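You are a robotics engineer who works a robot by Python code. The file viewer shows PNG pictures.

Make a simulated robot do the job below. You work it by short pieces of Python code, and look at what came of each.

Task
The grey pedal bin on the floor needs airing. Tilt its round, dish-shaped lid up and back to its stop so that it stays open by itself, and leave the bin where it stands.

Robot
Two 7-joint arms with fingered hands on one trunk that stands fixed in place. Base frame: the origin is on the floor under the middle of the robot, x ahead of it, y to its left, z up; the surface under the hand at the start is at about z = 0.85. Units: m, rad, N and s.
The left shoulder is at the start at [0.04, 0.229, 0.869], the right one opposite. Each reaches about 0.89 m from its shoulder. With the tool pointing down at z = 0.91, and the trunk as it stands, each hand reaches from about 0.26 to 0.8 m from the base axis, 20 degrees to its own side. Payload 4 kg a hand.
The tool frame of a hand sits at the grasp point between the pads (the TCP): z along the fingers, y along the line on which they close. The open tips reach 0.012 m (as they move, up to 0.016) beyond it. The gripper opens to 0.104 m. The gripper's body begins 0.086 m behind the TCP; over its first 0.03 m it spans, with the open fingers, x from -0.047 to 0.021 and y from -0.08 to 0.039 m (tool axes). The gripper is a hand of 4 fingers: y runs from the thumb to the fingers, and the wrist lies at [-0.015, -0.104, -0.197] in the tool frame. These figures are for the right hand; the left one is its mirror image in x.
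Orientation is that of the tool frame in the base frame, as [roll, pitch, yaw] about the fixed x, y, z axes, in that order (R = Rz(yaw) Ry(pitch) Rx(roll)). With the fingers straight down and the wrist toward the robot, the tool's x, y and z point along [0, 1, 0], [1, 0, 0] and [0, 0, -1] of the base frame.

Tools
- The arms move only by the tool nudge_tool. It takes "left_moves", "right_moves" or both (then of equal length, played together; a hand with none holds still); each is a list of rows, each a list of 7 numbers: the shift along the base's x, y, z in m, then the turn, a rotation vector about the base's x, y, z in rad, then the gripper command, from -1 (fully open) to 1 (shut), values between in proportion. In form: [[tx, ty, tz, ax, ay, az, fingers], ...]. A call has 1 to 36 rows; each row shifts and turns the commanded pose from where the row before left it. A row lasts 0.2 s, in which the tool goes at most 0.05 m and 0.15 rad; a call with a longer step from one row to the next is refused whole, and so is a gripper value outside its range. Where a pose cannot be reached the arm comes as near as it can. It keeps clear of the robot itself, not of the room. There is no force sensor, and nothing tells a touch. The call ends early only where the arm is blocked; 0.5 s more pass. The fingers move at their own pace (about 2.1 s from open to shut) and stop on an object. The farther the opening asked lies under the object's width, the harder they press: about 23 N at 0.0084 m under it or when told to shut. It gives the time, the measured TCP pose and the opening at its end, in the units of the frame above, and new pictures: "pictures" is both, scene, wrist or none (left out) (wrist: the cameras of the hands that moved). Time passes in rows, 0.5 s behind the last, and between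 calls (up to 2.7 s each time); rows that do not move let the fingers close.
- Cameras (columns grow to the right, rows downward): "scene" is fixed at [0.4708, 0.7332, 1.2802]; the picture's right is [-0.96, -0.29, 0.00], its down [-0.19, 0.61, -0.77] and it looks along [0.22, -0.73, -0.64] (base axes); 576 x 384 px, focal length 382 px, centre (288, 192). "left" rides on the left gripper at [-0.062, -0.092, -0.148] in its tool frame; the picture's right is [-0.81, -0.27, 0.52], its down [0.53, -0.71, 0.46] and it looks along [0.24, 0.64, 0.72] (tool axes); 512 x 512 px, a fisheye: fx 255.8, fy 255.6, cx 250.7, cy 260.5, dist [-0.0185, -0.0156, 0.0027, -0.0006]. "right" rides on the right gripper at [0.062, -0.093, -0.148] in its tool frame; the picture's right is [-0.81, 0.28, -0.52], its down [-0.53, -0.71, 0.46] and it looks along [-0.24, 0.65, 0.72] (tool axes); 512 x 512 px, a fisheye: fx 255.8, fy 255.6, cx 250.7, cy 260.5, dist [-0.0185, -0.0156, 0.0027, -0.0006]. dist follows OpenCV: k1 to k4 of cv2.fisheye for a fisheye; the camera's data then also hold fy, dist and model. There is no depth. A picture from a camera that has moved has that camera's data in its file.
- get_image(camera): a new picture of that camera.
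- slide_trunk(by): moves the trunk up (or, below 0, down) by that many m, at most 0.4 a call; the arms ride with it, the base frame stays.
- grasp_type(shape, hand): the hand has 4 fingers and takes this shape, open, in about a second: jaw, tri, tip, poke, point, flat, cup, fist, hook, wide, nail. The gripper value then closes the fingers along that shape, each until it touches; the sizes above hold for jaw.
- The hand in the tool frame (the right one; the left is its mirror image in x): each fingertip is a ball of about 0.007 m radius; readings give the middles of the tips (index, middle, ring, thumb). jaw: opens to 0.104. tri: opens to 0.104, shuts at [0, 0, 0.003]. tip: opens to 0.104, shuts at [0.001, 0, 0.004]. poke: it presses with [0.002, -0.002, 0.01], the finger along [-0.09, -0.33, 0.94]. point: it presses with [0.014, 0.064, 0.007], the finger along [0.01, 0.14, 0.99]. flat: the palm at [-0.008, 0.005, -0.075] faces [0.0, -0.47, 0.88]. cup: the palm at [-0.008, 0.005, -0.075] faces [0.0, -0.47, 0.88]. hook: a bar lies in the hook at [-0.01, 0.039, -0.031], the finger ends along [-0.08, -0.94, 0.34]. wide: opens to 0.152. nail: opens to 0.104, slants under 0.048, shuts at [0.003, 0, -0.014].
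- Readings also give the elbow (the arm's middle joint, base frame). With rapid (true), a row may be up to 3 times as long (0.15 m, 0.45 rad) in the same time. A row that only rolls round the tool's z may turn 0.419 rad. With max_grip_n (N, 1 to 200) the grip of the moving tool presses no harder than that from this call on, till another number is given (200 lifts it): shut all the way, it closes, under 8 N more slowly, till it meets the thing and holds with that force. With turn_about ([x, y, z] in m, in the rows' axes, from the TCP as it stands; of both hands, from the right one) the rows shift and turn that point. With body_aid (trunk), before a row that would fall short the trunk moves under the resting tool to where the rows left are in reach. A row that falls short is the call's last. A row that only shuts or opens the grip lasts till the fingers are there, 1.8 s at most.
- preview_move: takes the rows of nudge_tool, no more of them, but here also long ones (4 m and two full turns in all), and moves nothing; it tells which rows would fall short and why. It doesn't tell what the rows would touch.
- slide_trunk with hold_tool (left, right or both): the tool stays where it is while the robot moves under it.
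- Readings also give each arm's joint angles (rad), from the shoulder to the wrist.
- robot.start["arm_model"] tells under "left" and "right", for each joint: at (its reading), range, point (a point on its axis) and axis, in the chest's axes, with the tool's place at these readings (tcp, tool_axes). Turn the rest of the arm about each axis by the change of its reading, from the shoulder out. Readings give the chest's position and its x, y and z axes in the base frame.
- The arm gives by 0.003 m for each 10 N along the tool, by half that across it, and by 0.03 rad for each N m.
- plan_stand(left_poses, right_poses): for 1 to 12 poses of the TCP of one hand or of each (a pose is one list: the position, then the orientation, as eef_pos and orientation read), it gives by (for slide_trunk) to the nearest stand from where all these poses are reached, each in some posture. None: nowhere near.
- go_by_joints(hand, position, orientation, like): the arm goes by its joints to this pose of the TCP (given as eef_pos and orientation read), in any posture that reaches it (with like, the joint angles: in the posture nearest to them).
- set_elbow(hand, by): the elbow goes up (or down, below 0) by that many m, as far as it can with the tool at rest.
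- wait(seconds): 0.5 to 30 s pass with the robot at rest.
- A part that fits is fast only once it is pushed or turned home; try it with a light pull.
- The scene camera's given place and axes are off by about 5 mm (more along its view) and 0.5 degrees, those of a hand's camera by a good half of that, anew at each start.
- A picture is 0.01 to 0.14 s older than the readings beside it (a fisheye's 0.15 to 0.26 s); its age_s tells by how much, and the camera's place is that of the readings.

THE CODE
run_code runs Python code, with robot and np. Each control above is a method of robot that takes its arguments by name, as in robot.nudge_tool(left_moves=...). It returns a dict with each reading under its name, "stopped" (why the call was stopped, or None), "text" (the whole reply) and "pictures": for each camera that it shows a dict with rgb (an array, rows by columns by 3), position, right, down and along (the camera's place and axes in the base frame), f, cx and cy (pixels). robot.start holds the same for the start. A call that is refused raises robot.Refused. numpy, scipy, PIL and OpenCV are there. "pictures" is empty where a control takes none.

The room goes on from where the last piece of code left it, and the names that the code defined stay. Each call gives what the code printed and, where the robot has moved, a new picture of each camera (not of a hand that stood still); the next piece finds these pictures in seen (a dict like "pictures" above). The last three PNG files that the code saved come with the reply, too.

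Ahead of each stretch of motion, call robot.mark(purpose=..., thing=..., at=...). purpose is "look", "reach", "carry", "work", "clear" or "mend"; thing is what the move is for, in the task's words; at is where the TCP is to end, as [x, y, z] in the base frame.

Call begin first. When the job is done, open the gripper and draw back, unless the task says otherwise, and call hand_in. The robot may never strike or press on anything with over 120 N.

Request:
begin()

```text
The code runs in /workdir/runs/start0.
time: 0.0
left_eef_pos: [0.4381, 0.447, 0.7191]
left_orientation: [-3.141, -0.002, 1.571]
left_width: 0.1035
left_shape: jaw
left_fingertips: [[-0.0052, 0.0583, 0.0032], [0.0112, 0.0594, 0.0045], [0.0282, 0.0602, 0.0001], [0.0001, -0.0593, 0.0016]]
left_joint angles: [0.07, 1.147, 0.41, 2.145, 1.157, -1.585, 0.367]
left_elbow: [0.0783, 0.5488, 0.7407]
right_eef_pos: [0.5145, -0.4007, 0.9076]
right_orientation: [-3.139, -0.001, 1.568]
right_width: 0.1035
right_shape: jaw
right_fingertips: [[0.0058, 0.0585, 0.0034], [-0.0107, 0.0589, 0.005], [-0.0282, 0.0593, 0.0], [-0.0007, -0.059, 0.0023]]
right_joint angles: [1.89, 1.225, -1.225, 1.759, 1.464, -1.618, 0.511]
right_elbow: [0.1745, -0.5408, 0.924]
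trunk travel left (down, up): [-0.075, 0.432]
chest position: [0.0111, 0.0002, 0.8678]
chest axes: [[0.9999, 0.0, -0.0133], [0.0, 1.0, 0.0], [0.0133, 0.0, 0.9999]]
at 0 s; pictures: scene, right, left
```

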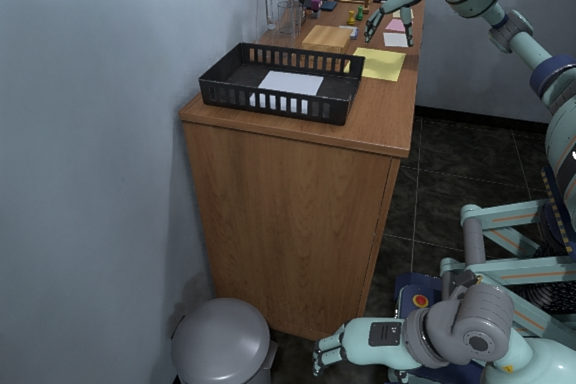

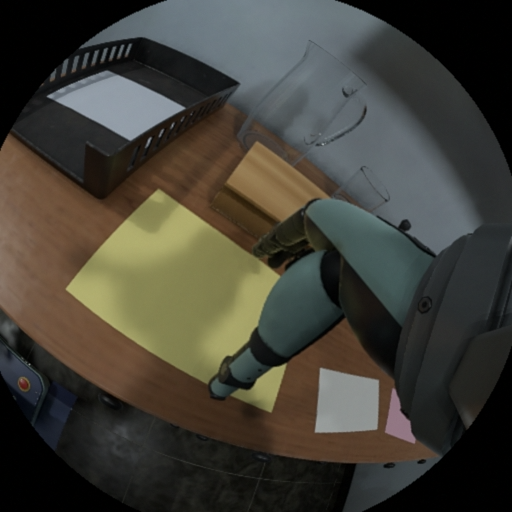

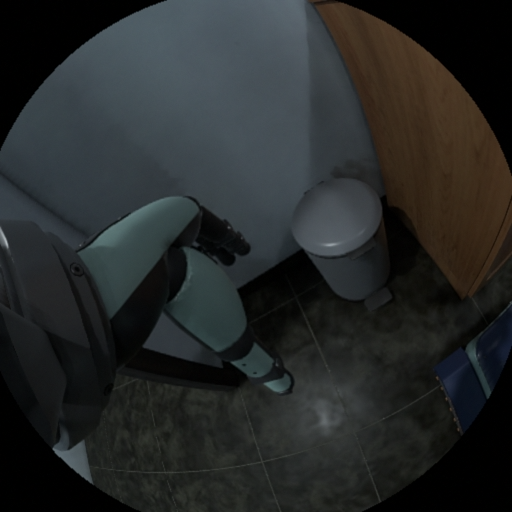

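```python
from PIL import Image
import cv2, json
S=robot.start
print(S.keys())
print(S['text'])
for k,p in S['pictures'].items():
    print(k,{a:b for a,b in p.items() if a!='rgb'})
print(S['arm_model'])
def crop(img,box,s,name,gamma=1.0):
    a=np.asarray(img)[box[1]:box[3],box[0]:box[2]]
    a=(255*(a/255.)**gamma).astype(np.uint8)
    a=cv2.resize(a,None,fx=s,fy=s,interpolation=cv2.INTER_CUBIC)
    Image.fromarray(a).save(name)
crop(S['pictures']['scene']['rgb'],(150,270,310,384),6,'a.png',0.7)
crop(S['pictures']['left']['rgb'],(270,160,420,330),6,'b.png',0.6)
```

```text
dict_keys(['stopped', 'text', 'time', 'left_eef_pos', 'left_orientation', 'left_width', 'left_shape', 'left_fingertips', 'left_joint angles', 'left_elbow', 'right_eef_pos', 'right_orientation', 'right_width', 'right_shape', 'right_fingertips', 'right_joint angles', 'right_elbow', 'trunk travel left (down, up)', 'chest position', 'chest axes', 'pictures', 'arm_model'])
time: 0.0
left_eef_pos: [0.4381, 0.447, 0.7191]
left_orientation: [-3.141, -0.002, 1.571]
left_width: 0.1035
left_shape: jaw
left_fingertips: [[-0.0052, 0.0583, 0.0032], [0.0112, 0.0594, 0.0045], [0.0282, 0.0602, 0.0001], [0.0001, -0.0593, 0.0016]]
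left_joint angles: [0.07, 1.147, 0.41, 2.145, 1.157, -1.585, 0.367]
left_elbow: [0.0783, 0.5488, 0.7407]
right_eef_pos: [0.5145, -0.4007, 0.9076]
right_orientation: [-3.139, -0.001, 1.568]
right_width: 0.1035
right_shape: jaw
right_fingertips: [[0.0058, 0.0585, 0.0034], [-0.0107, 0.0589, 0.005], [-0.0282, 0.0593, 0.0], [-0.0007, -0.059, 0.0023]]
right_joint angles: [1.89, 1.225, -1.225, 1.759, 1.464, -1.618, 0.511]
right_elbow: [0.1745, -0.5408, 0.924]
trunk travel left (down, up): [-0.075, 0.432]
chest position: [0.0111, 0.0002, 0.8678]
chest axes: [[0.9999, 0.0, -0.0133], [0.0, 1.0, 0.0], [0.0133, 0.0, 0.9999]]
scene {'position': array([0.4708, 0.7332, 1.2802]), 'right': array([-0.9564, -0.2921,  0.    ]), 'down': array([-0.1871,  0.6126, -0.7679]), 'along': array([ 0.2243, -0.7344, -0.6405]), 'f': 382.0, 'cx': 288.0, 'cy': 192.0, 'age_s': 0.109}
right {'position': array([ 0.4233, -0.3376,  1.0564]), 'right': array([ 0.276 , -0.8108,  0.5161]), 'down': array([-0.7137, -0.5326, -0.4549]), 'along': array([ 0.6437, -0.2428, -0.7257]), 'f': 255.8, 'cx': 250.7, 'cy': 260.5, 'fy': 255.6, 'dist': array([-0.0185, -0.0156,  0.0027, -0.0006]), 'model': 'fisheye', 'age_s': 0.213}
left {'position': array([0.3477, 0.3843, 0.8663]), 'right': array([-0.2736, -0.8097, -0.5192]), 'down': array([-0.716 ,  0.5319, -0.4522]), 'along': array([ 0.6423,  0.248 , -0.7253]), 'f': 255.8, 'cx': 250.7, 'cy': 260.5, 'fy': 255.6, 'dist': array([-0.0185, -0.0156,  0.0027, -0.0006]), 'model': 'fisheye', 'age_s': 0.163}
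{'left': {'at': [0.07016, 1.14633, 0.40945, 2.14571, 1.15646, -1.58511, 0.36687], 'range': [[-1.15192, 2.96706], [-0.40143, 2.56563], [-2.56563, 2.56563], [0.03491, 2.51327], [-2.86234, 2.86234], [-2.00713, 2.00713], [-3.00197, 3.00197]], 'point': [[0.0284, 0.1579, 0.0007], [0.0284, 0.2289, 0.0007], [0.032, 0.3231, -0.0417], [0.0672, 0.5478, -0.1273], [0.1557, 0.5377, -0.0709], [0.3108, 0.4609, 0.0558], [0.345, 0.461, 0.0127]], 'axis': [[0.0, -1.0, 0.0], [0.9965, 0.0, 0.0834], [-0.0343, -0.9113, 0.4104], [0.4664, -0.3778, -0.7999], [-0.7231, 0.358, -0.5907], [-0.2786, -0.9337, -0.2248], [-0.6216, -0.0031, 0.7833]], 'slides': [False, False, False, False, False, False, False], 'tcp': [0.4202, 0.4465, -0.1388], 'tool_axes': [[-0.0026, 1.0, 0.0019], [0.9997, 0.0025, 0.025], [0.025, 0.002, -0.9997]]}, 'right': {'at': [1.88967, 1.2254, -1.2247, 1.75877, 1.46381, -1.6174, 0.51191], 'range': [[-1.15192, 2.96706], [-0.40143, 2.56563], [-2.56563, 2.56563], [0.03491, 2.51327], [-2.86234, 2.86234], [-2.00713, 2.00713], [-3.00197, 3.00197]], 'point': [[0.0284, -0.1579, 0.0007], [0.0284, -0.2289, 0.0007], [0.0615, -0.3262, 0.0121], [0.1608, -0.5434, 0.0573], [0.2405, -0.5204, 0.1224], [0.3807, -0.4155, 0.2464], [0.4149, -0.4156, 0.2033]], 'axis': [[0.0, -1.0, 0.0], [0.326, 0.0, -0.9454], [0.3201, -0.9409, 0.1104], [-0.6084, -0.1148, 0.7852], [0.6536, 0.4886, 0.5779], [0.3825, -0.8722, 0.3049], [0.6219, -0.001, -0.7831]], 'slides': [False, False, False, False, False, False, False], 'tcp': [0.4901, -0.4007, 0.0518], 'tool_axes': [[0.0012, 1.0, -0.0003], [0.9997, -0.0012, 0.0254], [0.0254, -0.0003, -0.9997]]}}
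at 0 s; pictures: a.png, b.png
```

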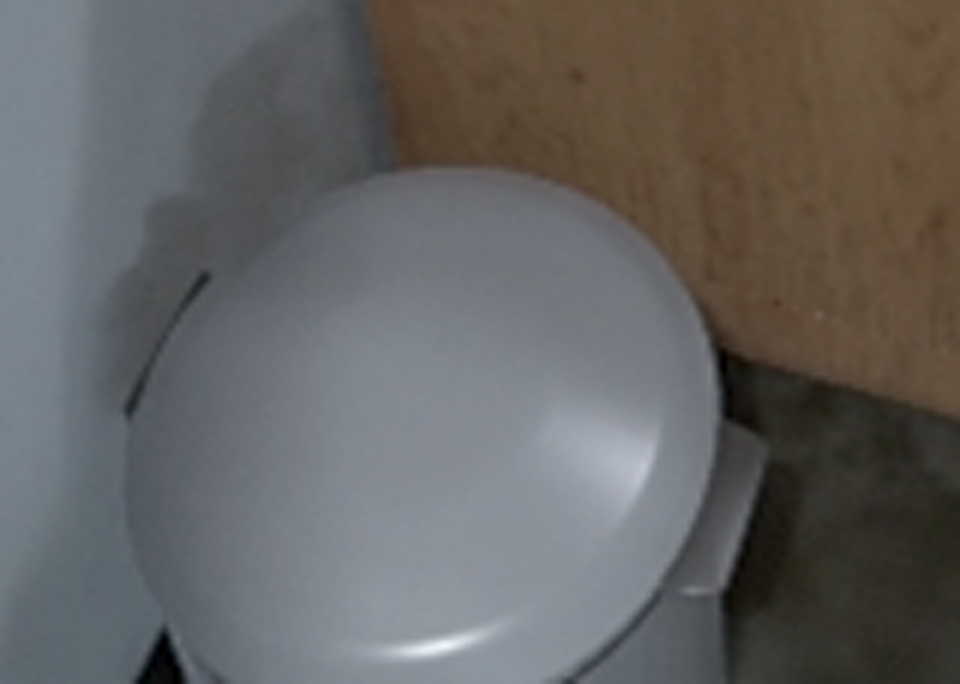

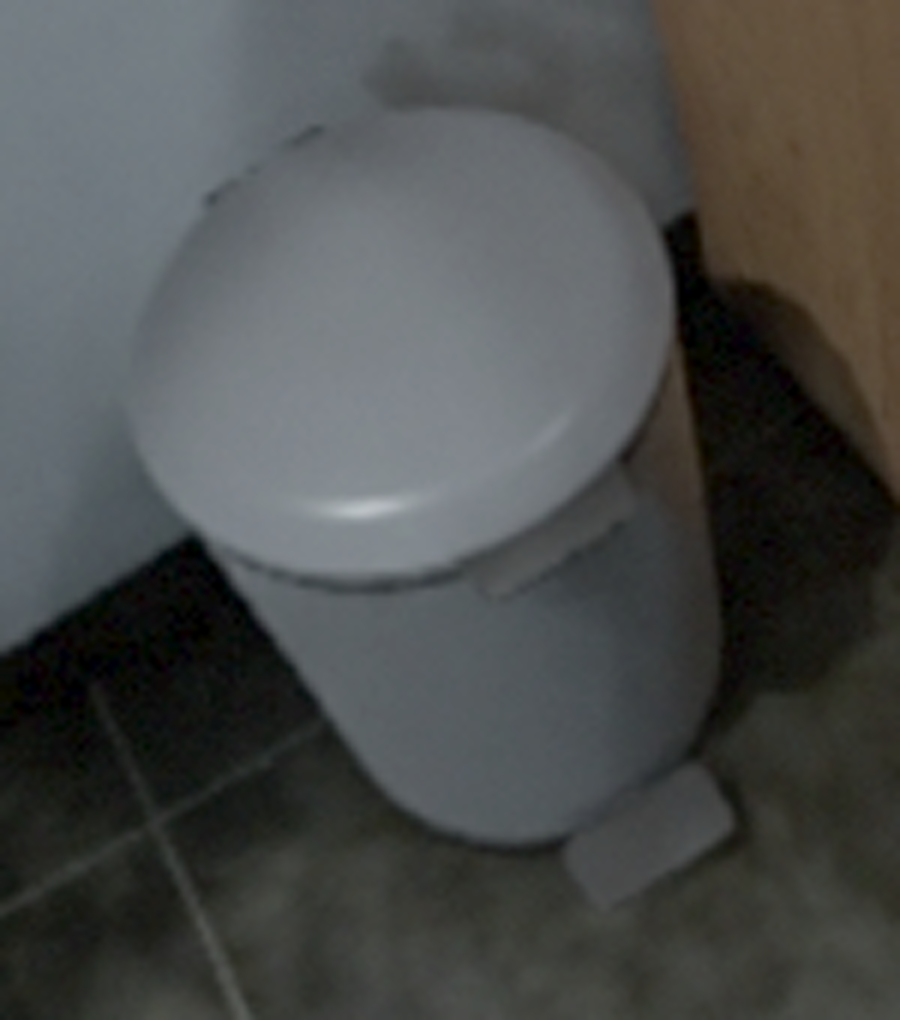

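```python
from scipy.spatial.transform import Rotation as Rot
from scipy.optimize import least_squares
def getavg(cam,n=8):
    ims=[];
    for i in range(n):
        r=robot.get_image(camera=cam)
        p=r['pictures'][cam] if 'pictures' in r else r
        ims.append(p['rgb'].astype(float))
    q=dict(p); q['rgb']=np.mean(ims,0); return q
sc=getavg('scene'); l0=getavg('left')
def ray(c,u,v):
    if c.get('model')=='fisheye':
        K=np.array([[c['f'],0,c['cx']],[0,c['fy'],c['cy']],[0,0,1]])
        xd=np.array([(u-c['cx'])/c['f'],(v-c['cy'])/c['fy']]); thd=np.linalg.norm(xd); th=thd; k=c['dist']
        for i in range(20):
            th=thd/(1+k[0]*th**2+k[1]*th**4+k[2]*th**6+k[3]*th**8)
        d=np.r_[np.sin(th)*xd/thd,np.cos(th)]
    else:
        d=np.array([(u-c['cx'])/c['f'],(v-c['cy'])/c['f'],1])
    d=d[0]*c['right']+d[1]*c['down']+d[2]*c['along']
    return d/np.linalg.norm(d)
def proj(c,P):
    P=np.atleast_2d(P)-c['position']
    x=P@c['right'];y=P@c['down'];z=P@c['along']
    if c.get('model')=='fisheye':
        r=np.hypot(x,y);th=np.arctan2(r,z);k=c['dist']
        thd=th*(1+k[0]*th**2+k[1]*th**4+k[2]*th**6+k[3]*th**8)
        return np.c_[c['cx']+c['f']*thd*x/r,c['cy']+c['fy']*thd*y/r]
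    return np.c_[c['cx']+c['f']*x/z,c['cy']+c['f']*y/z]
def tri(obs):
    A=np.zeros((3,3));b=np.zeros(3)
    for c,(u,v) in obs:
        d=ray(c,u,v);M=np.eye(3)-np.outer(d,d);A+=M;b+=M@c['position']
    P=np.linalg.solve(A,b)
    return P,[np.round(proj(c,P)[0]-np.array(uv),1) for c,uv in obs]
def onz(c,u,v,z):
    d=ray(c,u,v);return c['position']+d*(z-c['position'][2])/d[2]
crop(sc['rgb'],(150,270,310,384),6,'a.png',0.7)
crop(l0['rgb'],(270,160,420,330),6,'b.png',0.6)
def A(x,y): return (150+(x+.5)/6-.5,270+(y+.5)/6-.5)
def B(x,y): return (270+(x+.5)/6-.5,160+(y+.5)/6-.5)
np.set_printoptions(precision=4,suppress=True)
for n,a,b in [('tab right',(768,442),(637,512)),('tab left',(724,592),(497,598)),('hinge R',(207,272),(322,128)),('hinge L',(128,414),(207,201))]:
    print(n,tri([(sc,A(*a)),(l0,B(*b))]))
print('pedal',onz(l0,*B(735,825),0.02),onz(l0,*B(605,908),0.02))
print('cab corner',tri([(sc,(181,113)),(l0,(312,3))]))
print('cab floor',onz(l0,465,298,0),onz(sc,272,329,0),onz(sc,315,341,0))
print('wall',onz(l0,*B(0,655),0.07),onz(l0,*B(190,540),0.07),onz(l0,*B(690,215),0.07))
```

```text
tab right (array([0.6409, 0.2619, 0.3495]), [array([0.7, 2.3]), array([ 0.5, -2.5])])
tab left (array([0.6376, 0.3297, 0.3571]), [array([0.5, 1.5]), array([ 0.3, -1.6])])
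hinge R (array([0.9124, 0.2582, 0.3514]), [array([0. , 1.5]), array([ 0.4, -1.2])])
hinge L (array([0.9115, 0.3289, 0.3522]), [array([0.1, 1. ]), array([ 0.2, -0.8])])
pedal [0.6141 0.2534 0.02  ] [0.6152 0.3421 0.02  ]
cab corner (array([0.9659, 0.016 , 0.8278]), [array([-1.7,  3. ]), array([ 1.1, -2.3])])
cab floor [0.4553 0.0265 0.    ] [0.7465 0.0309 0.    ] [0.5848 0.0303 0.    ]
wall [0.9604 0.5943 0.07  ] [0.9559 0.4458 0.07  ] [0.9527 0.0401 0.07  ]
at 0 s; pictures: a.png, b.png
```

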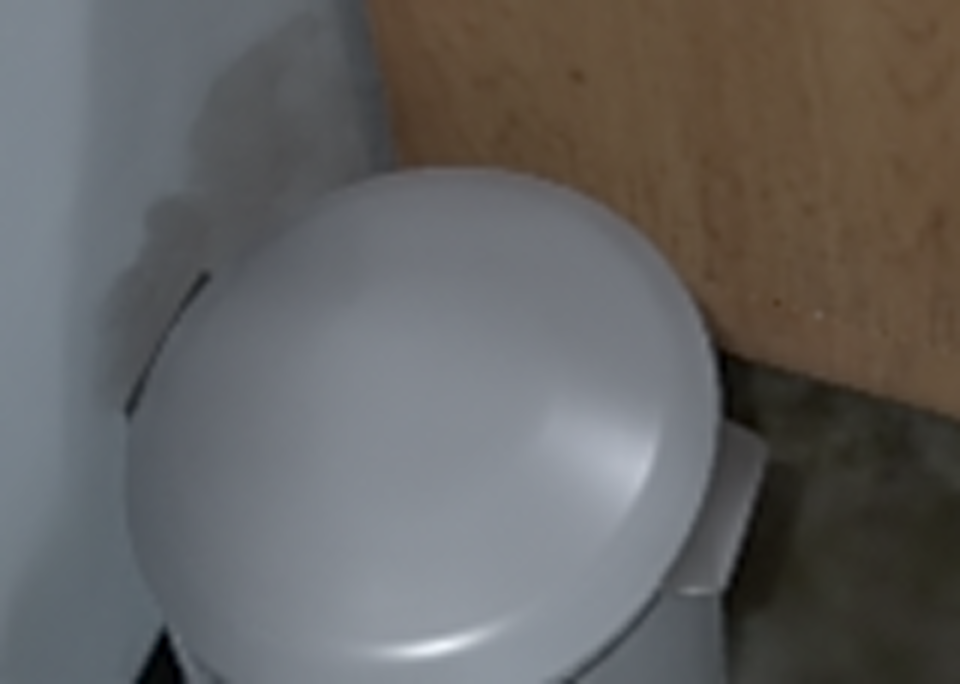

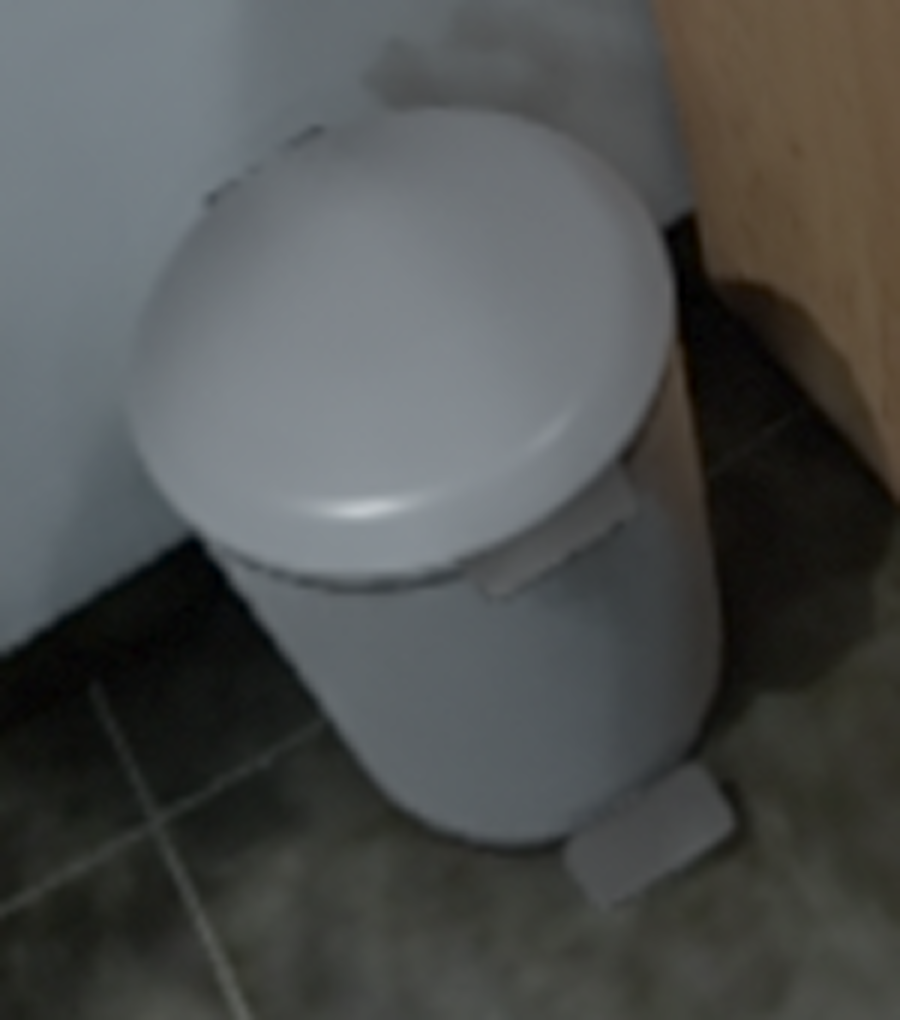

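```python
# rim circle
rimA=[(450,168),(600,205),(690,300),(721,400),(700,520),(640,620),(580,675),(127,470),(150,590),(200,665)]
rimB=[(430,106),(560,135),(650,215),(677,310),(650,410),(560,510),(400,578),(300,575),(200,520),(135,420)]
for z in (0.345,0.353,0.36):
    for nm,c,pts,F in (('sc',sc,rimA,A),('l',l0,rimB,B)):
        P=np.array([onz(c,*F(*p),z) for p in pts])
        r=least_squares(lambda q:np.hypot(P[:,0]-q[0],P[:,1]-q[1])-q[2],[.78,.3,.12])
        print(z,nm,r.x,np.abs(r.fun).max())
print('base',[onz(sc,395,276,z) for z in (0.15,0.25)],tri([(sc,(420,300)),(S['pictures']['right'],(24,383))]))
R0=Rot.from_euler('xyz',S['left_orientation'])
Rbase=Rot.from_matrix(np.array([[0,1,0],[1,0,0],[0,0,-1.]]))
def Rp(deg,yaw=0): return Rot.from_euler('z',yaw,degrees=True)*Rot.from_euler('y',-deg,degrees=True)*Rbase
tipg=np.array([0.011,0.106,-0.019])
def pose(tip,R): return list(np.array(tip)-R.apply(tipg))+list(R.as_euler('xyz'))
for tip in [(0.655,0.295,0.34),(0.85,0.295,0.60),(0.90,0.295,0.61),(0.92,0.295,0.61),(0.94,0.295,0.605),(0.955,0.295,0.60)]:
    p=pose(tip,Rp(28,4))
    try: print(tip,robot.plan_stand(left_poses=[p])['text'])
    except Exception as e: print(tip,e)
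```

```text
0.345 sc [0.7893 0.2894 0.1284] 0.0023577939127900627
0.345 l [0.7866 0.2958 0.1281] 0.0028782569525929447
0.353 sc [0.7866 0.2932 0.1273] 0.0023376245186702282
0.353 l [0.7799 0.2971 0.1262] 0.002834086381156592
0.36 sc [0.7842 0.2966 0.1263] 0.002319976299672205
0.36 l [0.774  0.2983 0.1244] 0.002795438195240904
base [array([ 0.3525, -0.2185,  0.15  ]), array([ 0.3629, -0.1343,  0.25  ])] (array([ 0.2673, -0.0913,  0.2133]), [array([1.8, 0.2]), array([ 0.7, -1.3])])
(0.655, 0.295, 0.34) by: 0.0
(0.85, 0.295, 0.6) by: 0.0
(0.9, 0.295, 0.61) by: 0.0
(0.92, 0.295, 0.61) by: None
(0.94, 0.295, 0.605) by: None
(0.955, 0.295, 0.6) by: None
at 0 s; pictures: scene
```

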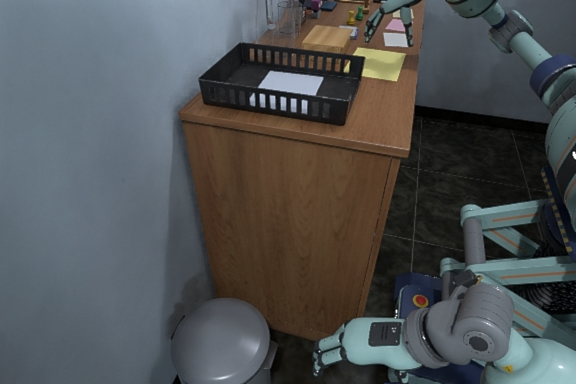

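```python
cur=S
def state(r): return np.array(r['left_eef_pos']),Rot.from_euler('xyz',r['left_orientation'])
def row(p0,R0,p1,R1,g=-1): return list(p1-p0)+list((R1*R0.inv()).as_rotvec())+[g]
p0,R0=state(S)
for tip in [(0.655,0.295,0.34),(0.91,0.295,0.61),(0.93,0.295,0.61),(0.95,0.295,0.605)]:
  for pit in (18,28,38):
    R1=Rp(pit,4); p1=np.array(tip)-R1.apply(tipg)
    r=robot.preview_move(left_moves=[row(p0,R0,p1,R1)])
    print(tip,pit,r['text'])
```

```text
(0.655, 0.295, 0.34) 18 every row is in reach
left fingertips at the last pose, as now bent (base frame): [[0.617, 0.276, 0.304], [0.617, 0.293, 0.303], [0.615, 0.31, 0.307], [0.505, 0.273, 0.269]]
(0.655, 0.295, 0.34) 28 every row is in reach
left fingertips at the last pose, as now bent (base frame): [[0.624, 0.276, 0.298], [0.624, 0.293, 0.297], [0.622, 0.31, 0.301], [0.52, 0.274, 0.244]]
(0.655, 0.295, 0.34) 38 every row is in reach
left fingertips at the last pose, as now bent (base frame): [[0.631, 0.277, 0.293], [0.632, 0.294, 0.293], [0.629, 0.31, 0.296], [0.538, 0.276, 0.221]]
(0.91, 0.295, 0.61) 18 every row is in reach
left fingertips at the last pose, as now bent (base frame): [[0.872, 0.276, 0.574], [0.872, 0.293, 0.573], [0.87, 0.31, 0.577], [0.76, 0.273, 0.539]]
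(0.91, 0.295, 0.61) 28 every row is in reach
left fingertips at the last pose, as now bent (base frame): [[0.879, 0.276, 0.568], [0.879, 0.293, 0.567], [0.877, 0.31, 0.571], [0.775, 0.274, 0.514]]
(0.91, 0.295, 0.61) 38 every row is in reach
left fingertips at the last pose, as now bent (base frame): [[0.886, 0.277, 0.563], [0.887, 0.294, 0.563], [0.884, 0.31, 0.566], [0.793, 0.276, 0.491]]
(0.93, 0.295, 0.61) 18 every row is in reach
left fingertips at the last pose, as now bent (base frame): [[0.892, 0.276, 0.574], [0.892, 0.293, 0.573], [0.89, 0.31, 0.577], [0.78, 0.273, 0.539]]
(0.93, 0.295, 0.61) 28 every row is in reach
left fingertips at the last pose, as now bent (base frame): [[0.899, 0.276, 0.568], [0.899, 0.293, 0.567], [0.897, 0.31, 0.571], [0.795, 0.274, 0.514]]
(0.93, 0.295, 0.61) 38 every row is in reach
left fingertips at the last pose, as now bent (base frame): [[0.906, 0.277, 0.563], [0.907, 0.294, 0.563], [0.904, 0.31, 0.566], [0.813, 0.276, 0.491]]
(0.95, 0.295, 0.605) 18 left hand would fall short: row 1 (row 1: the arm is stretched; short by 0.016 m and 0.017 rad; no clear posture reaches the last pose from here; with body_aid the robot looks for a place from which the rows are in reach)
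left fingertips at the last pose, as now bent (base frame): [[0.912, 0.276, 0.569], [0.912, 0.293, 0.568], [0.91, 0.31, 0.572], [0.8, 0.273, 0.534]]
(0.95, 0.295, 0.605) 28 left hand would fall short: row 1 (row 1: the arm is stretched; short by 0.014 m and 0.017 rad; the last pose is in reach with the trunk moved by -0.05 m; with body_aid the robot looks for a place from which the rows are in reach)
left fingertips at the last pose, as now bent (base frame): [[0.919, 0.276, 0.563], [0.919, 0.293, 0.562], [0.917, 0.31, 0.566], [0.815, 0.274, 0.509]]
(0.95, 0.295, 0.605) 38 left hand would fall short: row 1 (row 1: the arm is stretched; short by 0.024 m and 0.035 rad; no clear posture reaches the last pose from here; with body_aid the robot looks for a place from which the rows are in reach)
left fingertips at the last pose, as now bent (base frame): [[0.926, 0.277, 0.558], [0.927, 0.294, 0.558], [0.924, 0.31, 0.561], [0.833, 0.276, 0.486]]
at 0 s; pictures: scene
```

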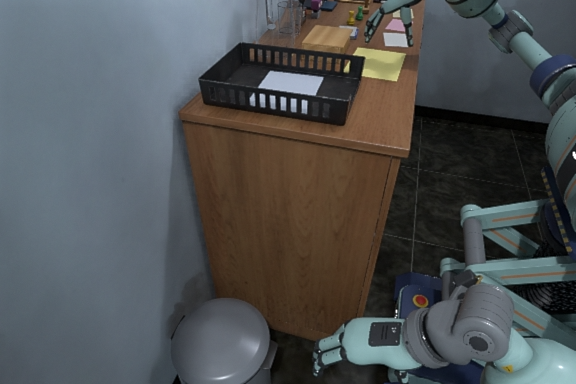

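```python
crop(l0['rgb'],(220,170,420,340),5,'b.png',0.4)
print('tile end',onz(l0,*B(95,685),0), 'cross',onz(l0,*B(155,825),0),onz(l0,*B(245,1015),0))
for h in (0.06,0.08,0.1): print(h,onz(l0,*B(0,655),h),onz(l0,*B(190,540),h),onz(l0,*B(690,215),h))
crop(sc['rgb'],(150,0,450,384),3,'a.png',0.6)
```

```text
tile end [0.9473 0.5587 0.    ] cross [0.8273 0.5621 0.    ] [0.6799 0.5603 0.    ]
0.06 [0.9681 0.597  0.06  ] [0.9635 0.4466 0.06  ] [0.9603 0.0357 0.06  ]
0.08 [0.9527 0.5917 0.08  ] [0.9482 0.4451 0.08  ] [0.9451 0.0444 0.08  ]
0.1 [0.9373 0.5864 0.1   ] [0.9329 0.4435 0.1   ] [0.9299 0.053  0.1   ]
at 0 s; pictures: b.png, a.png
```

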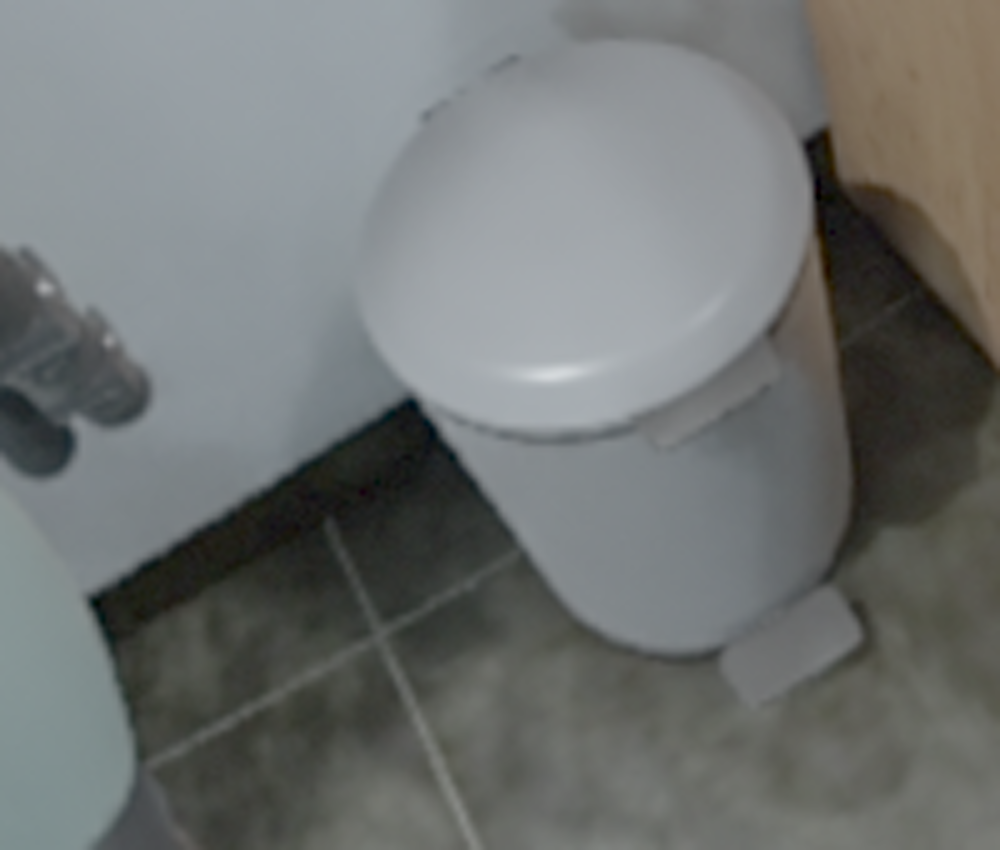

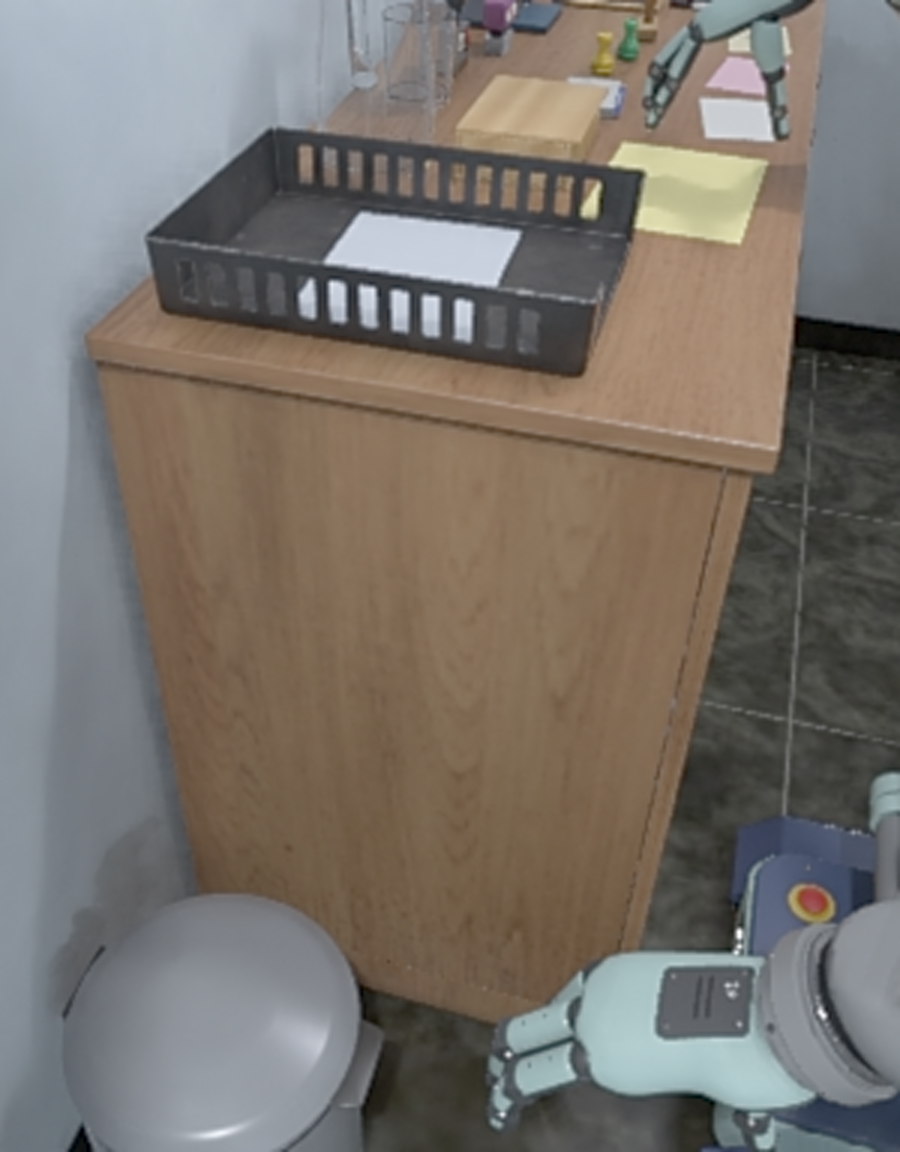

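```python
robot.mark(purpose="reach",thing="the lid of the grey pedal bin",at=[0.51,0.285,0.27])
cur=robot.grasp_type(shape="flat",hand="left")
print(cur['text'])
```

```text
time: 0.9
left_eef_pos: [0.4379, 0.4473, 0.7186]
left_orientation: [-3.139, -0.004, 1.573]
left_width: 0.0
left_shape: flat
left_fingertips: [[-0.0114, 0.0934, -0.0198], [0.0105, 0.1043, -0.018], [0.0325, 0.0947, -0.0207], [-0.0484, 0.0518, -0.0449]]
left_joint angles: [0.066, 1.148, 0.41, 2.145, 1.157, -1.583, 0.368]
left_elbow: [0.0755, 0.5471, 0.7407]
right_eef_pos: [0.5153, -0.4004, 0.906]
right_orientation: [-3.139, -0.001, 1.568]
right_width: 0.1035
right_shape: jaw
right_fingertips: [[0.0058, 0.0585, 0.0034], [-0.0107, 0.0589, 0.005], [-0.0282, 0.0593, 0.0], [-0.0007, -0.059, 0.0023]]
right_joint angles: [1.888, 1.225, -1.225, 1.758, 1.463, -1.618, 0.511]
right_elbow: [0.1745, -0.5408, 0.924]
trunk travel left (down, up): [-0.075, 0.432]
chest position: [0.0111, 0.0002, 0.8678]
chest axes: [[0.9999, 0.0, -0.0133], [0.0, 1.0, 0.0], [0.0133, 0.0, 0.9999]]
at 1 s; pictures: scene, left
```

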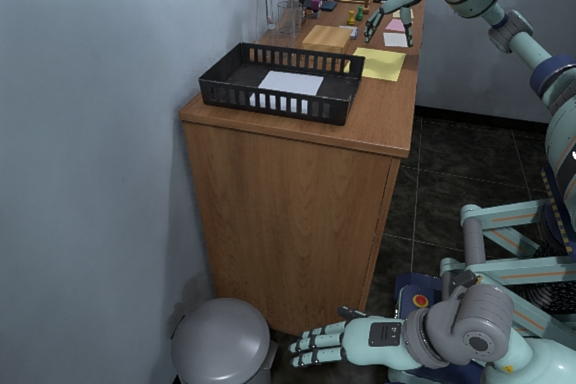

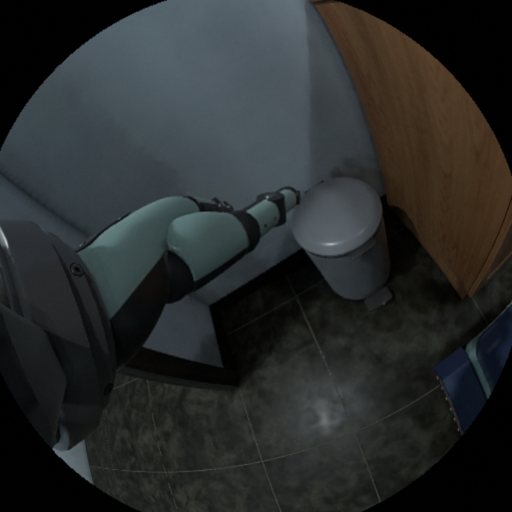

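```python
tipg=np.array([0.0105,0.1043,-0.018])
def tip_of(r):
    p,R=state(r); return p+R.apply(np.array(r['left_fingertips'][1]))
def rows_from(p0,R0,tips,Rs,g=-1):
    out=[]
    for t,R in zip(tips,Rs):
        p=np.array(t)-R.apply(tipg); out.append(row(p0,R0,p,R,g)); p0,R0=p,R
    return out,(p0,R0)
def ease(n): 
    s=np.arange(1,n+1)/n; return 0.5-0.5*np.cos(np.pi*s)
p0,R0=state(cur); t0=p0+R0.apply(tipg)
R1=Rp(28); t1=np.array([0.585,0.296,0.40])
s=ease(14); dR=(R1*R0.inv()).as_rotvec()
tips=[t0+(t1-t0)*np.array([1-(1-a)**1.5,1-(1-a)**1.5,a]) for a in s]
Rs=[Rot.from_rotvec(dR*a)*R0 for a in s]
rows,end=rows_from(p0,R0,tips,Rs)
print(max(np.linalg.norm(r[:3]) for r in rows))
# preview with the rest of the job behind it
more=[(0.62,0.296,0.335),(0.655,0.296,0.335)]+[(0.905-0.25*np.cos(a),0.296,0.35+0.25*np.sin(a)) for a in np.radians(np.arange(10,96,8.5))]
r2,_=rows_from(*end,more,[R1]*len(more))
pv=robot.preview_move(left_moves=rows+r2); print(pv['text'])
if 'every row is in reach' in pv['text']:
    robot.mark(purpose="reach",thing="the tab of the bin's lid",at=list(end[0]))
    cur=robot.nudge_tool(left_moves=rows,pictures='none'); cmd=end
    print(cur['text'],tip_of(cur))
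```

```text
0.04786417356834522
every row is in reach
left fingertips at the last pose, as now bent (base frame): [[0.915, 0.274, 0.596], [0.927, 0.296, 0.6], [0.917, 0.317, 0.597], [0.868, 0.237, 0.599]]
time: 4.7
left_eef_pos: [0.5013, 0.2862, 0.3349]
left_orientation: [2.655, 0.005, 1.565]
left_width: 0.0
left_shape: flat
left_fingertips: [[-0.0114, 0.0934, -0.0198], [0.01, 0.106, -0.0201], [0.0331, 0.0977, -0.0242], [-0.0407, 0.0564, -0.0468]]
left_joint angles: [-0.201, 0.307, -0.098, 1.655, -0.079, -0.295, 0.398]
left_elbow: [0.003, 0.3299, 0.5383]
right_eef_pos: [0.5153, -0.4005, 0.906]
right_orientation: [-3.139, -0.001, 1.568]
right_width: 0.1035
right_shape: jaw
right_fingertips: [[0.0058, 0.0585, 0.0034], [-0.0107, 0.0589, 0.005], [-0.0282, 0.0593, 0.0], [-0.0007, -0.059, 0.0023]]
right_joint angles: [1.888, 1.225, -1.225, 1.758, 1.463, -1.616, 0.511]
right_elbow: [0.1745, -0.5408, 0.924]
left joints allow a turn about the tool's z of: [5.236, -0.349]
trunk travel left (down, up): [-0.075, 0.432]
chest position: [0.011, 0.0001, 0.8678]
chest axes: [[0.9999, 0.0, -0.0132], [0.0, 1.0, 0.0], [0.0132, 0.0, 0.9999]] [0.5857 0.296  0.4022]
at 5 s; pictures: scene, left
```

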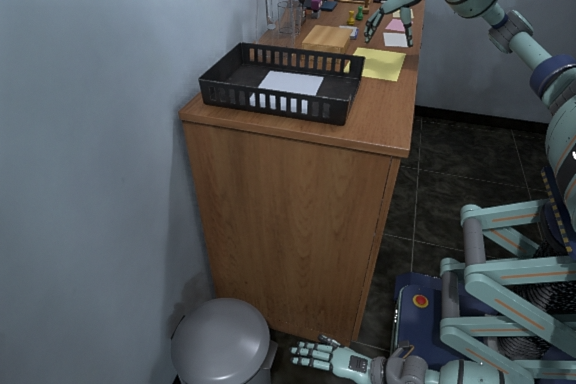

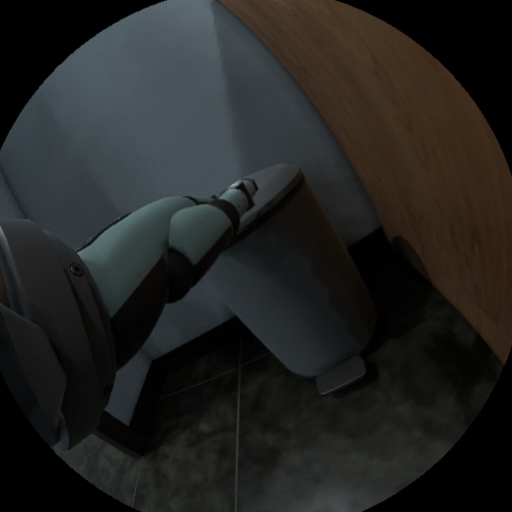

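```python
l1=getavg('left'); sc1=getavg('scene')
print({a:b for a,b in l1.items() if a!='rgb'})
crop(l1['rgb'],(210,150,320,260),9,'b.png',0.55)
crop(sc1['rgb'],(250,320,350,384),10,'a.png',0.7)
crop(l1['rgb'],(180,140,400,410),4,'c.png',0.5)
p,R=state(cur)
T=p+R.apply(np.array(cur['left_fingertips']))
print(T, (proj(sc1,T)-[250,320]+.5)*10, (proj(l1,T)-[210,150]+.5)*9)
print((proj(l1,np.array([[0.6409,0.2619,0.3495],[0.6376,0.3297,0.3571]]))-[210,150]+.5)*9)
```

```text
{'position': array([0.3507, 0.2249, 0.4226]), 'right': array([-0.0046, -0.813 , -0.5823]), 'down': array([-0.4123,  0.532 , -0.7395]), 'along': array([ 0.911 ,  0.2368, -0.3376]), 'f': 255.8, 'cx': 250.7, 'cy': 260.5, 'fy': 255.6, 'dist': array([-0.0185, -0.0156,  0.0027, -0.0006]), 'model': 'fisheye', 'age_s': 0.153}
[[0.5745 0.2747 0.3961]
 [0.5857 0.296  0.4022]
 [0.5765 0.3192 0.4018]
 [0.529  0.2457 0.4028]] [[528.1963 286.315 ]
 [459.9725 342.3649]
 [469.9637 445.93  ]
 [739.9991 215.9553]] [[ 108.5017  534.5787]
 [ -73.3267  584.5784]
 [-251.9367  737.4654]
 [ 290.803   382.7851]]
[[456.243  647.4863]
 [ 12.8554 894.7791]]
at 5 s; pictures: b.png, a.png, c.png
```

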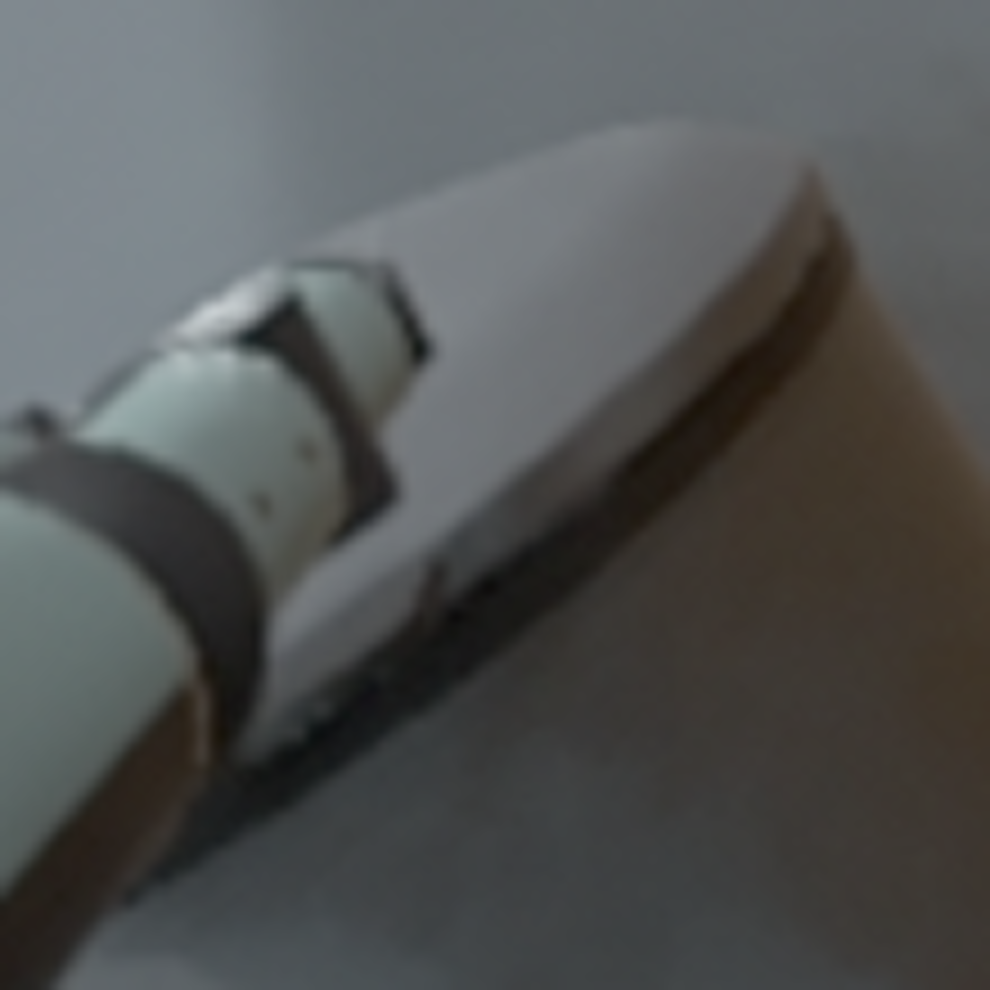

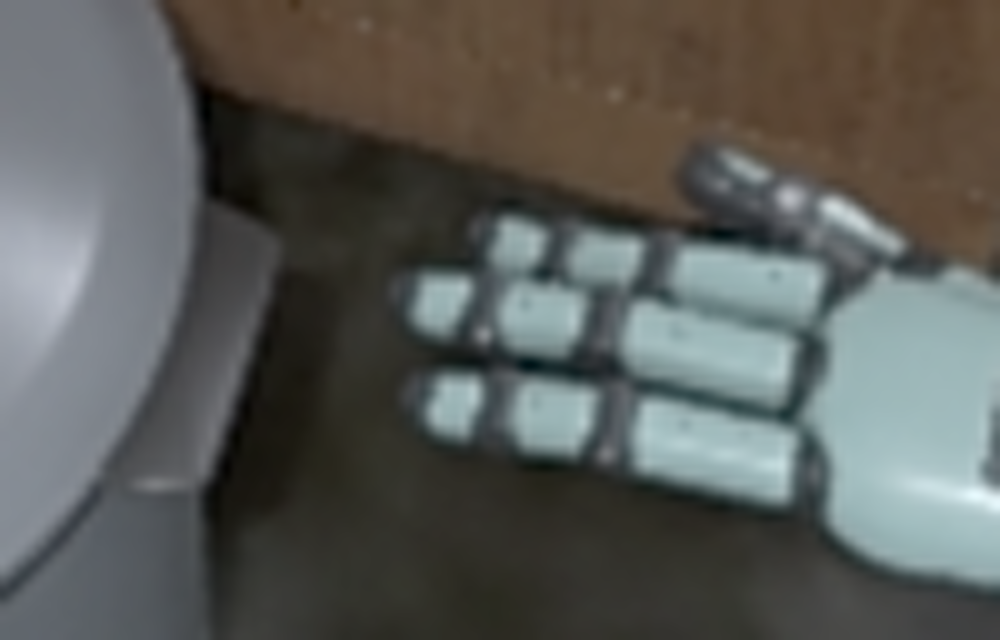

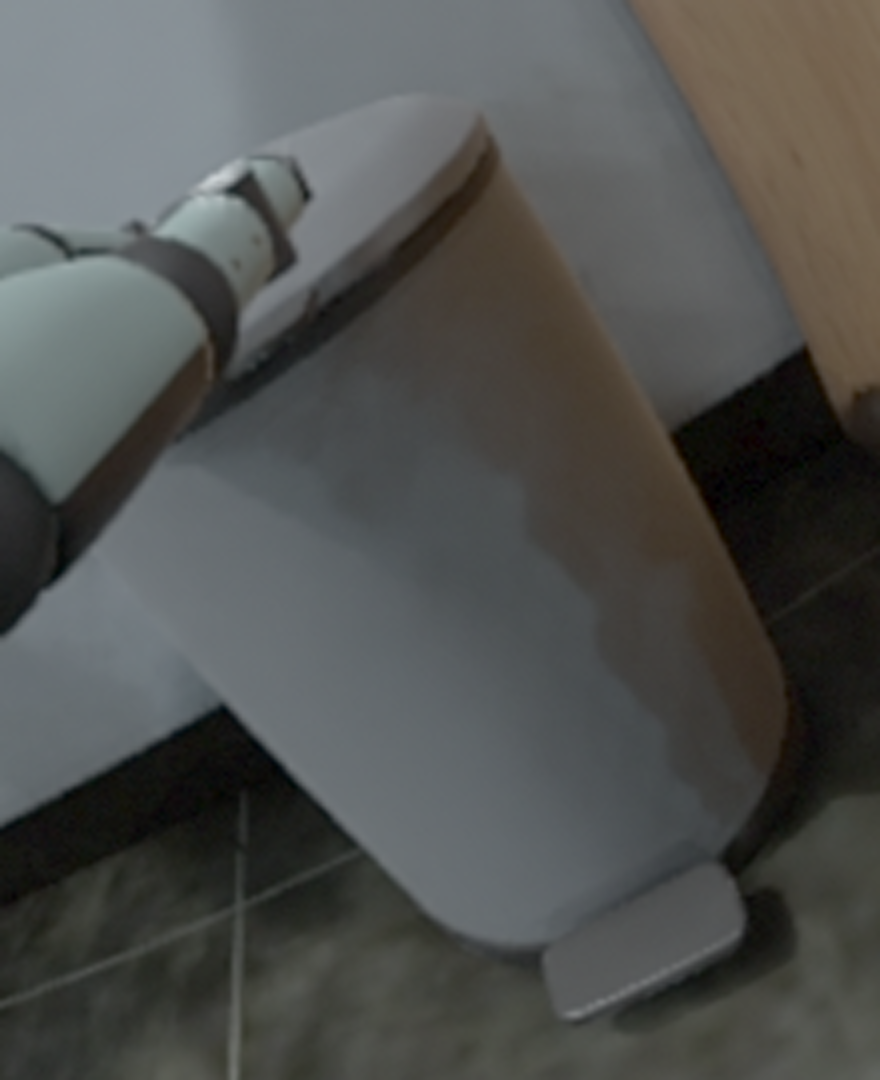

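```python
def A1(x,y): return (250+(x+.5)/10-.5,320+(y+.5)/10-.5)
def B1(x,y): return (210+(x+.5)/9-.5,150+(y+.5)/9-.5)
def C1(x,y): return (180+(x+.5)/4-.5,140+(y+.5)/4-.5)
def adj(c,q,Rt=None):
    d=dict(c); w=q[:3]; t=q[3:]
    if Rt is not None: w=Rt.apply(w); t=Rt.apply(t)
    Rr=Rot.from_rotvec(w)
    for k in ('right','down','along'): d[k]=Rr.apply(c[k])
    d['position']=c['position']+t; return d
Rl0=state(S)[1]; Rl1=state(cur)[1]
tipsS=[(500,240),(425,300),(440,403),(712,175)]
obs={'tabR':[('s',A(768,442)),('0',B(637,512)),('1',B1(422,622))],
     'tabL':[('s',A(724,592)),('0',B(497,598))],
     'hR':[('s',A(207,272)),('0',B(322,128))],
     'hL':[('s',A(128,414)),('0',B(207,201))],
     'cross':[('0',B(155,825)),('1',C1(239,908))],
     'tend':[('0',B(95,685)),('1',C1(244,792))],
     'pedL':[('0',B(605,908)),('1',C1(568,1020))],
     'cab':[('s',(181,113)),('0',(312,3))]}
names=list(obs)
C={'s':sc,'0':l0,'1':l1}
X0=np.array([tri([(C[k],uv) for k,uv in obs[n]])[0] for n in names])
rim1=[B1(*p) for p in [(828,225),(790,292),(700,385),(600,478),(500,570)]]
def cams(x): return {'s':adj(sc,x[:6]),'0':adj(l0,x[6:12],Rl0),'1':adj(l1,x[6:12],Rl1)}
def res(x):
    cs=cams(x); X=x[16:].reshape(-1,3); r=[]
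    r+=list(x[:3]/0.009)+list(x[3:6]/0.005)+list(x[6:9]/0.005)+list(x[9:12]/0.003)
    for n,P in zip(names,X):
        for k,uv in obs[n]: r+=list((proj(cs[k],P)[0]-uv)/(0.7 if n!='cab' else 2))
    r+=list(((proj(cs['s'],T)-np.array([A1(*p) for p in tipsS]))/1.2).ravel())
    r+=[X[4,2]/0.002,X[5,2]/0.002,(X[0,2]-X[1,2])/0.001,(X[2,2]-X[3,2])/0.001,(X[4,1]-X[5,1])/0.002]
    cx,cy,cz,rad=x[12:16]
    for k,pts in (('s',[A(*p) for p in rimA]),('0',[B(*p) for p in rimB]),('1',rim1)):
        a=np.linspace(0,2*np.pi,1500); Q=proj(cs[k],np.c_[cx+rad*np.cos(a),cy+rad*np.sin(a),np.full_like(a,cz)])
        for p in pts:
            d=np.linalg.norm(Q-p,axis=1); i=min(d.argmin(),1498); tg=Q[i+1]-Q[i]; tg/=np.linalg.norm(tg); e=np.array(p)-Q[i]
            r.append((tg[0]*e[1]-tg[1]*e[0])/1.0)
    return np.array(r)
o=least_squares(res,np.r_[np.zeros(12),0.783,0.295,0.353,0.126,X0.ravel()],x_scale=0.01)
print(o.cost,o.x[:12],'rim',o.x[12:16])
for n,P in zip(names,o.x[16:].reshape(-1,3)): print(n,P)
cs=cams(o.x); qs=o.x[:6]; ql=o.x[6:12]
zt=o.x[18]
print('tab root L',onz(cs['s'],*A1(125,485),zt),'tab root R',onz(cs['s'],*A1(212,200),zt),'front',onz(cs['s'],*A1(280,238),zt),onz(cs['s'],*A1(205,488),zt))
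def onx(c,u,v,x):
    d=ray(c,u,v);return c['position']+d*(x-c['position'][0])/d[0]
print('tab top/bottom',onx(cs['1'],*B1(418,605),o.x[16]),onx(cs['1'],*B1(428,635),o.x[16]))
print('dark band bottom',onx(cs['1'],*B1(200,865),o.x[12]-o.x[15]))
print('body sides',[onx(cs['1'],*C1(*p),o.x[12]-0.035) for p in [(495,140),(505,175),(600,320),(780,690),(105,560),(400,890)]])
```

```text
12.104762279124929 [ 0.0053  0.006  -0.0047 -0.0011  0.0011 -0.0016  0.0006 -0.0041 -0.0034
  0.0022 -0.0047 -0.001 ] rim [0.7776 0.2984 0.3491 0.1267]
tabR [0.6326 0.2658 0.3536]
tabL [0.6318 0.3326 0.3537]
hR [0.9004 0.2641 0.356 ]
hL [0.9002 0.3341 0.356 ]
cross [0.8227 0.5608 0.0003]
tend [0.9442 0.5601 0.0003]
pedL [0.6043 0.3424 0.0411]
cab [0.9478 0.029  0.8312]
tab root L [0.6505 0.3376 0.3536] tab root R [0.6539 0.2618 0.3536] front [0.634  0.2665 0.3536] [0.6317 0.3327 0.3536]
tab top/bottom [0.6326 0.2643 0.3561] [0.6326 0.2656 0.3521]
dark band bottom [0.651  0.3138 0.3387]
body sides [array([0.7426, 0.1784, 0.3457]), array([0.7426, 0.1827, 0.3317]), array([0.7426, 0.1803, 0.2584]), array([0.7426, 0.1858, 0.0238]), array([0.7426, 0.4167, 0.2892]), array([0.7426, 0.422 , 0.031 ])]
at 5 s; pictures: none, as the robot has not moved
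```

```python
def drows(t0,tips,g=-1):
    out=[]
    for t in tips:
        out.append(list(np.array(t)-t0)+[0,0,0,g]); t0=np.array(t)
    return out
t0=tip_of(cur)
P=[t0,np.array([0.590,0.298,0.337]),np.array([0.595,0.299,0.331]),np.array([0.641,0.299,0.333])]
tips=[(1-a)**3*P[0]+3*a*(1-a)**2*P[1]+3*a*a*(1-a)*P[2]+a**3*P[3] for a in ease(9)]
print(np.array(tips))
robot.mark(purpose="reach",thing="the tab of the bin's lid",at=list(state(cur)[0]+P[3]-t0))
cur=robot.nudge_tool(left_moves=drows(t0,tips),pictures='none'); tcmd=P[3]
print(cur['stopped'],cur['left_eef_pos'],cur['left_orientation'],cur['left_fingertips'],tip_of(cur))
l2=getavg('left',5); sc2=getavg('scene',5)
crop(l2['rgb'],(160,120,340,300),5,'b.png',0.55)
crop(sc2['rgb'],(240,310,340,384),10,'a.png',0.7)
```

```text
[[0.5861 0.2962 0.3964]
 [0.5873 0.2967 0.3817]
 [0.5897 0.2973 0.3636]
 [0.5942 0.298  0.3481]
 [0.6021 0.2985 0.3382]
 [0.6136 0.2988 0.3338]
 [0.6265 0.299  0.3327]
 [0.6369 0.299  0.3328]
 [0.641  0.299  0.333 ]]
None [0.5564, 0.29, 0.2655] [2.655, 0.005, 1.565] [[-0.0106, 0.0936, -0.0209], [0.01, 0.106, -0.0201], [0.0331, 0.0977, -0.0242], [-0.0407, 0.0564, -0.0468]] [0.6408 0.2998 0.3328]
at 7 s; pictures: scene, left, b.png, a.png
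```

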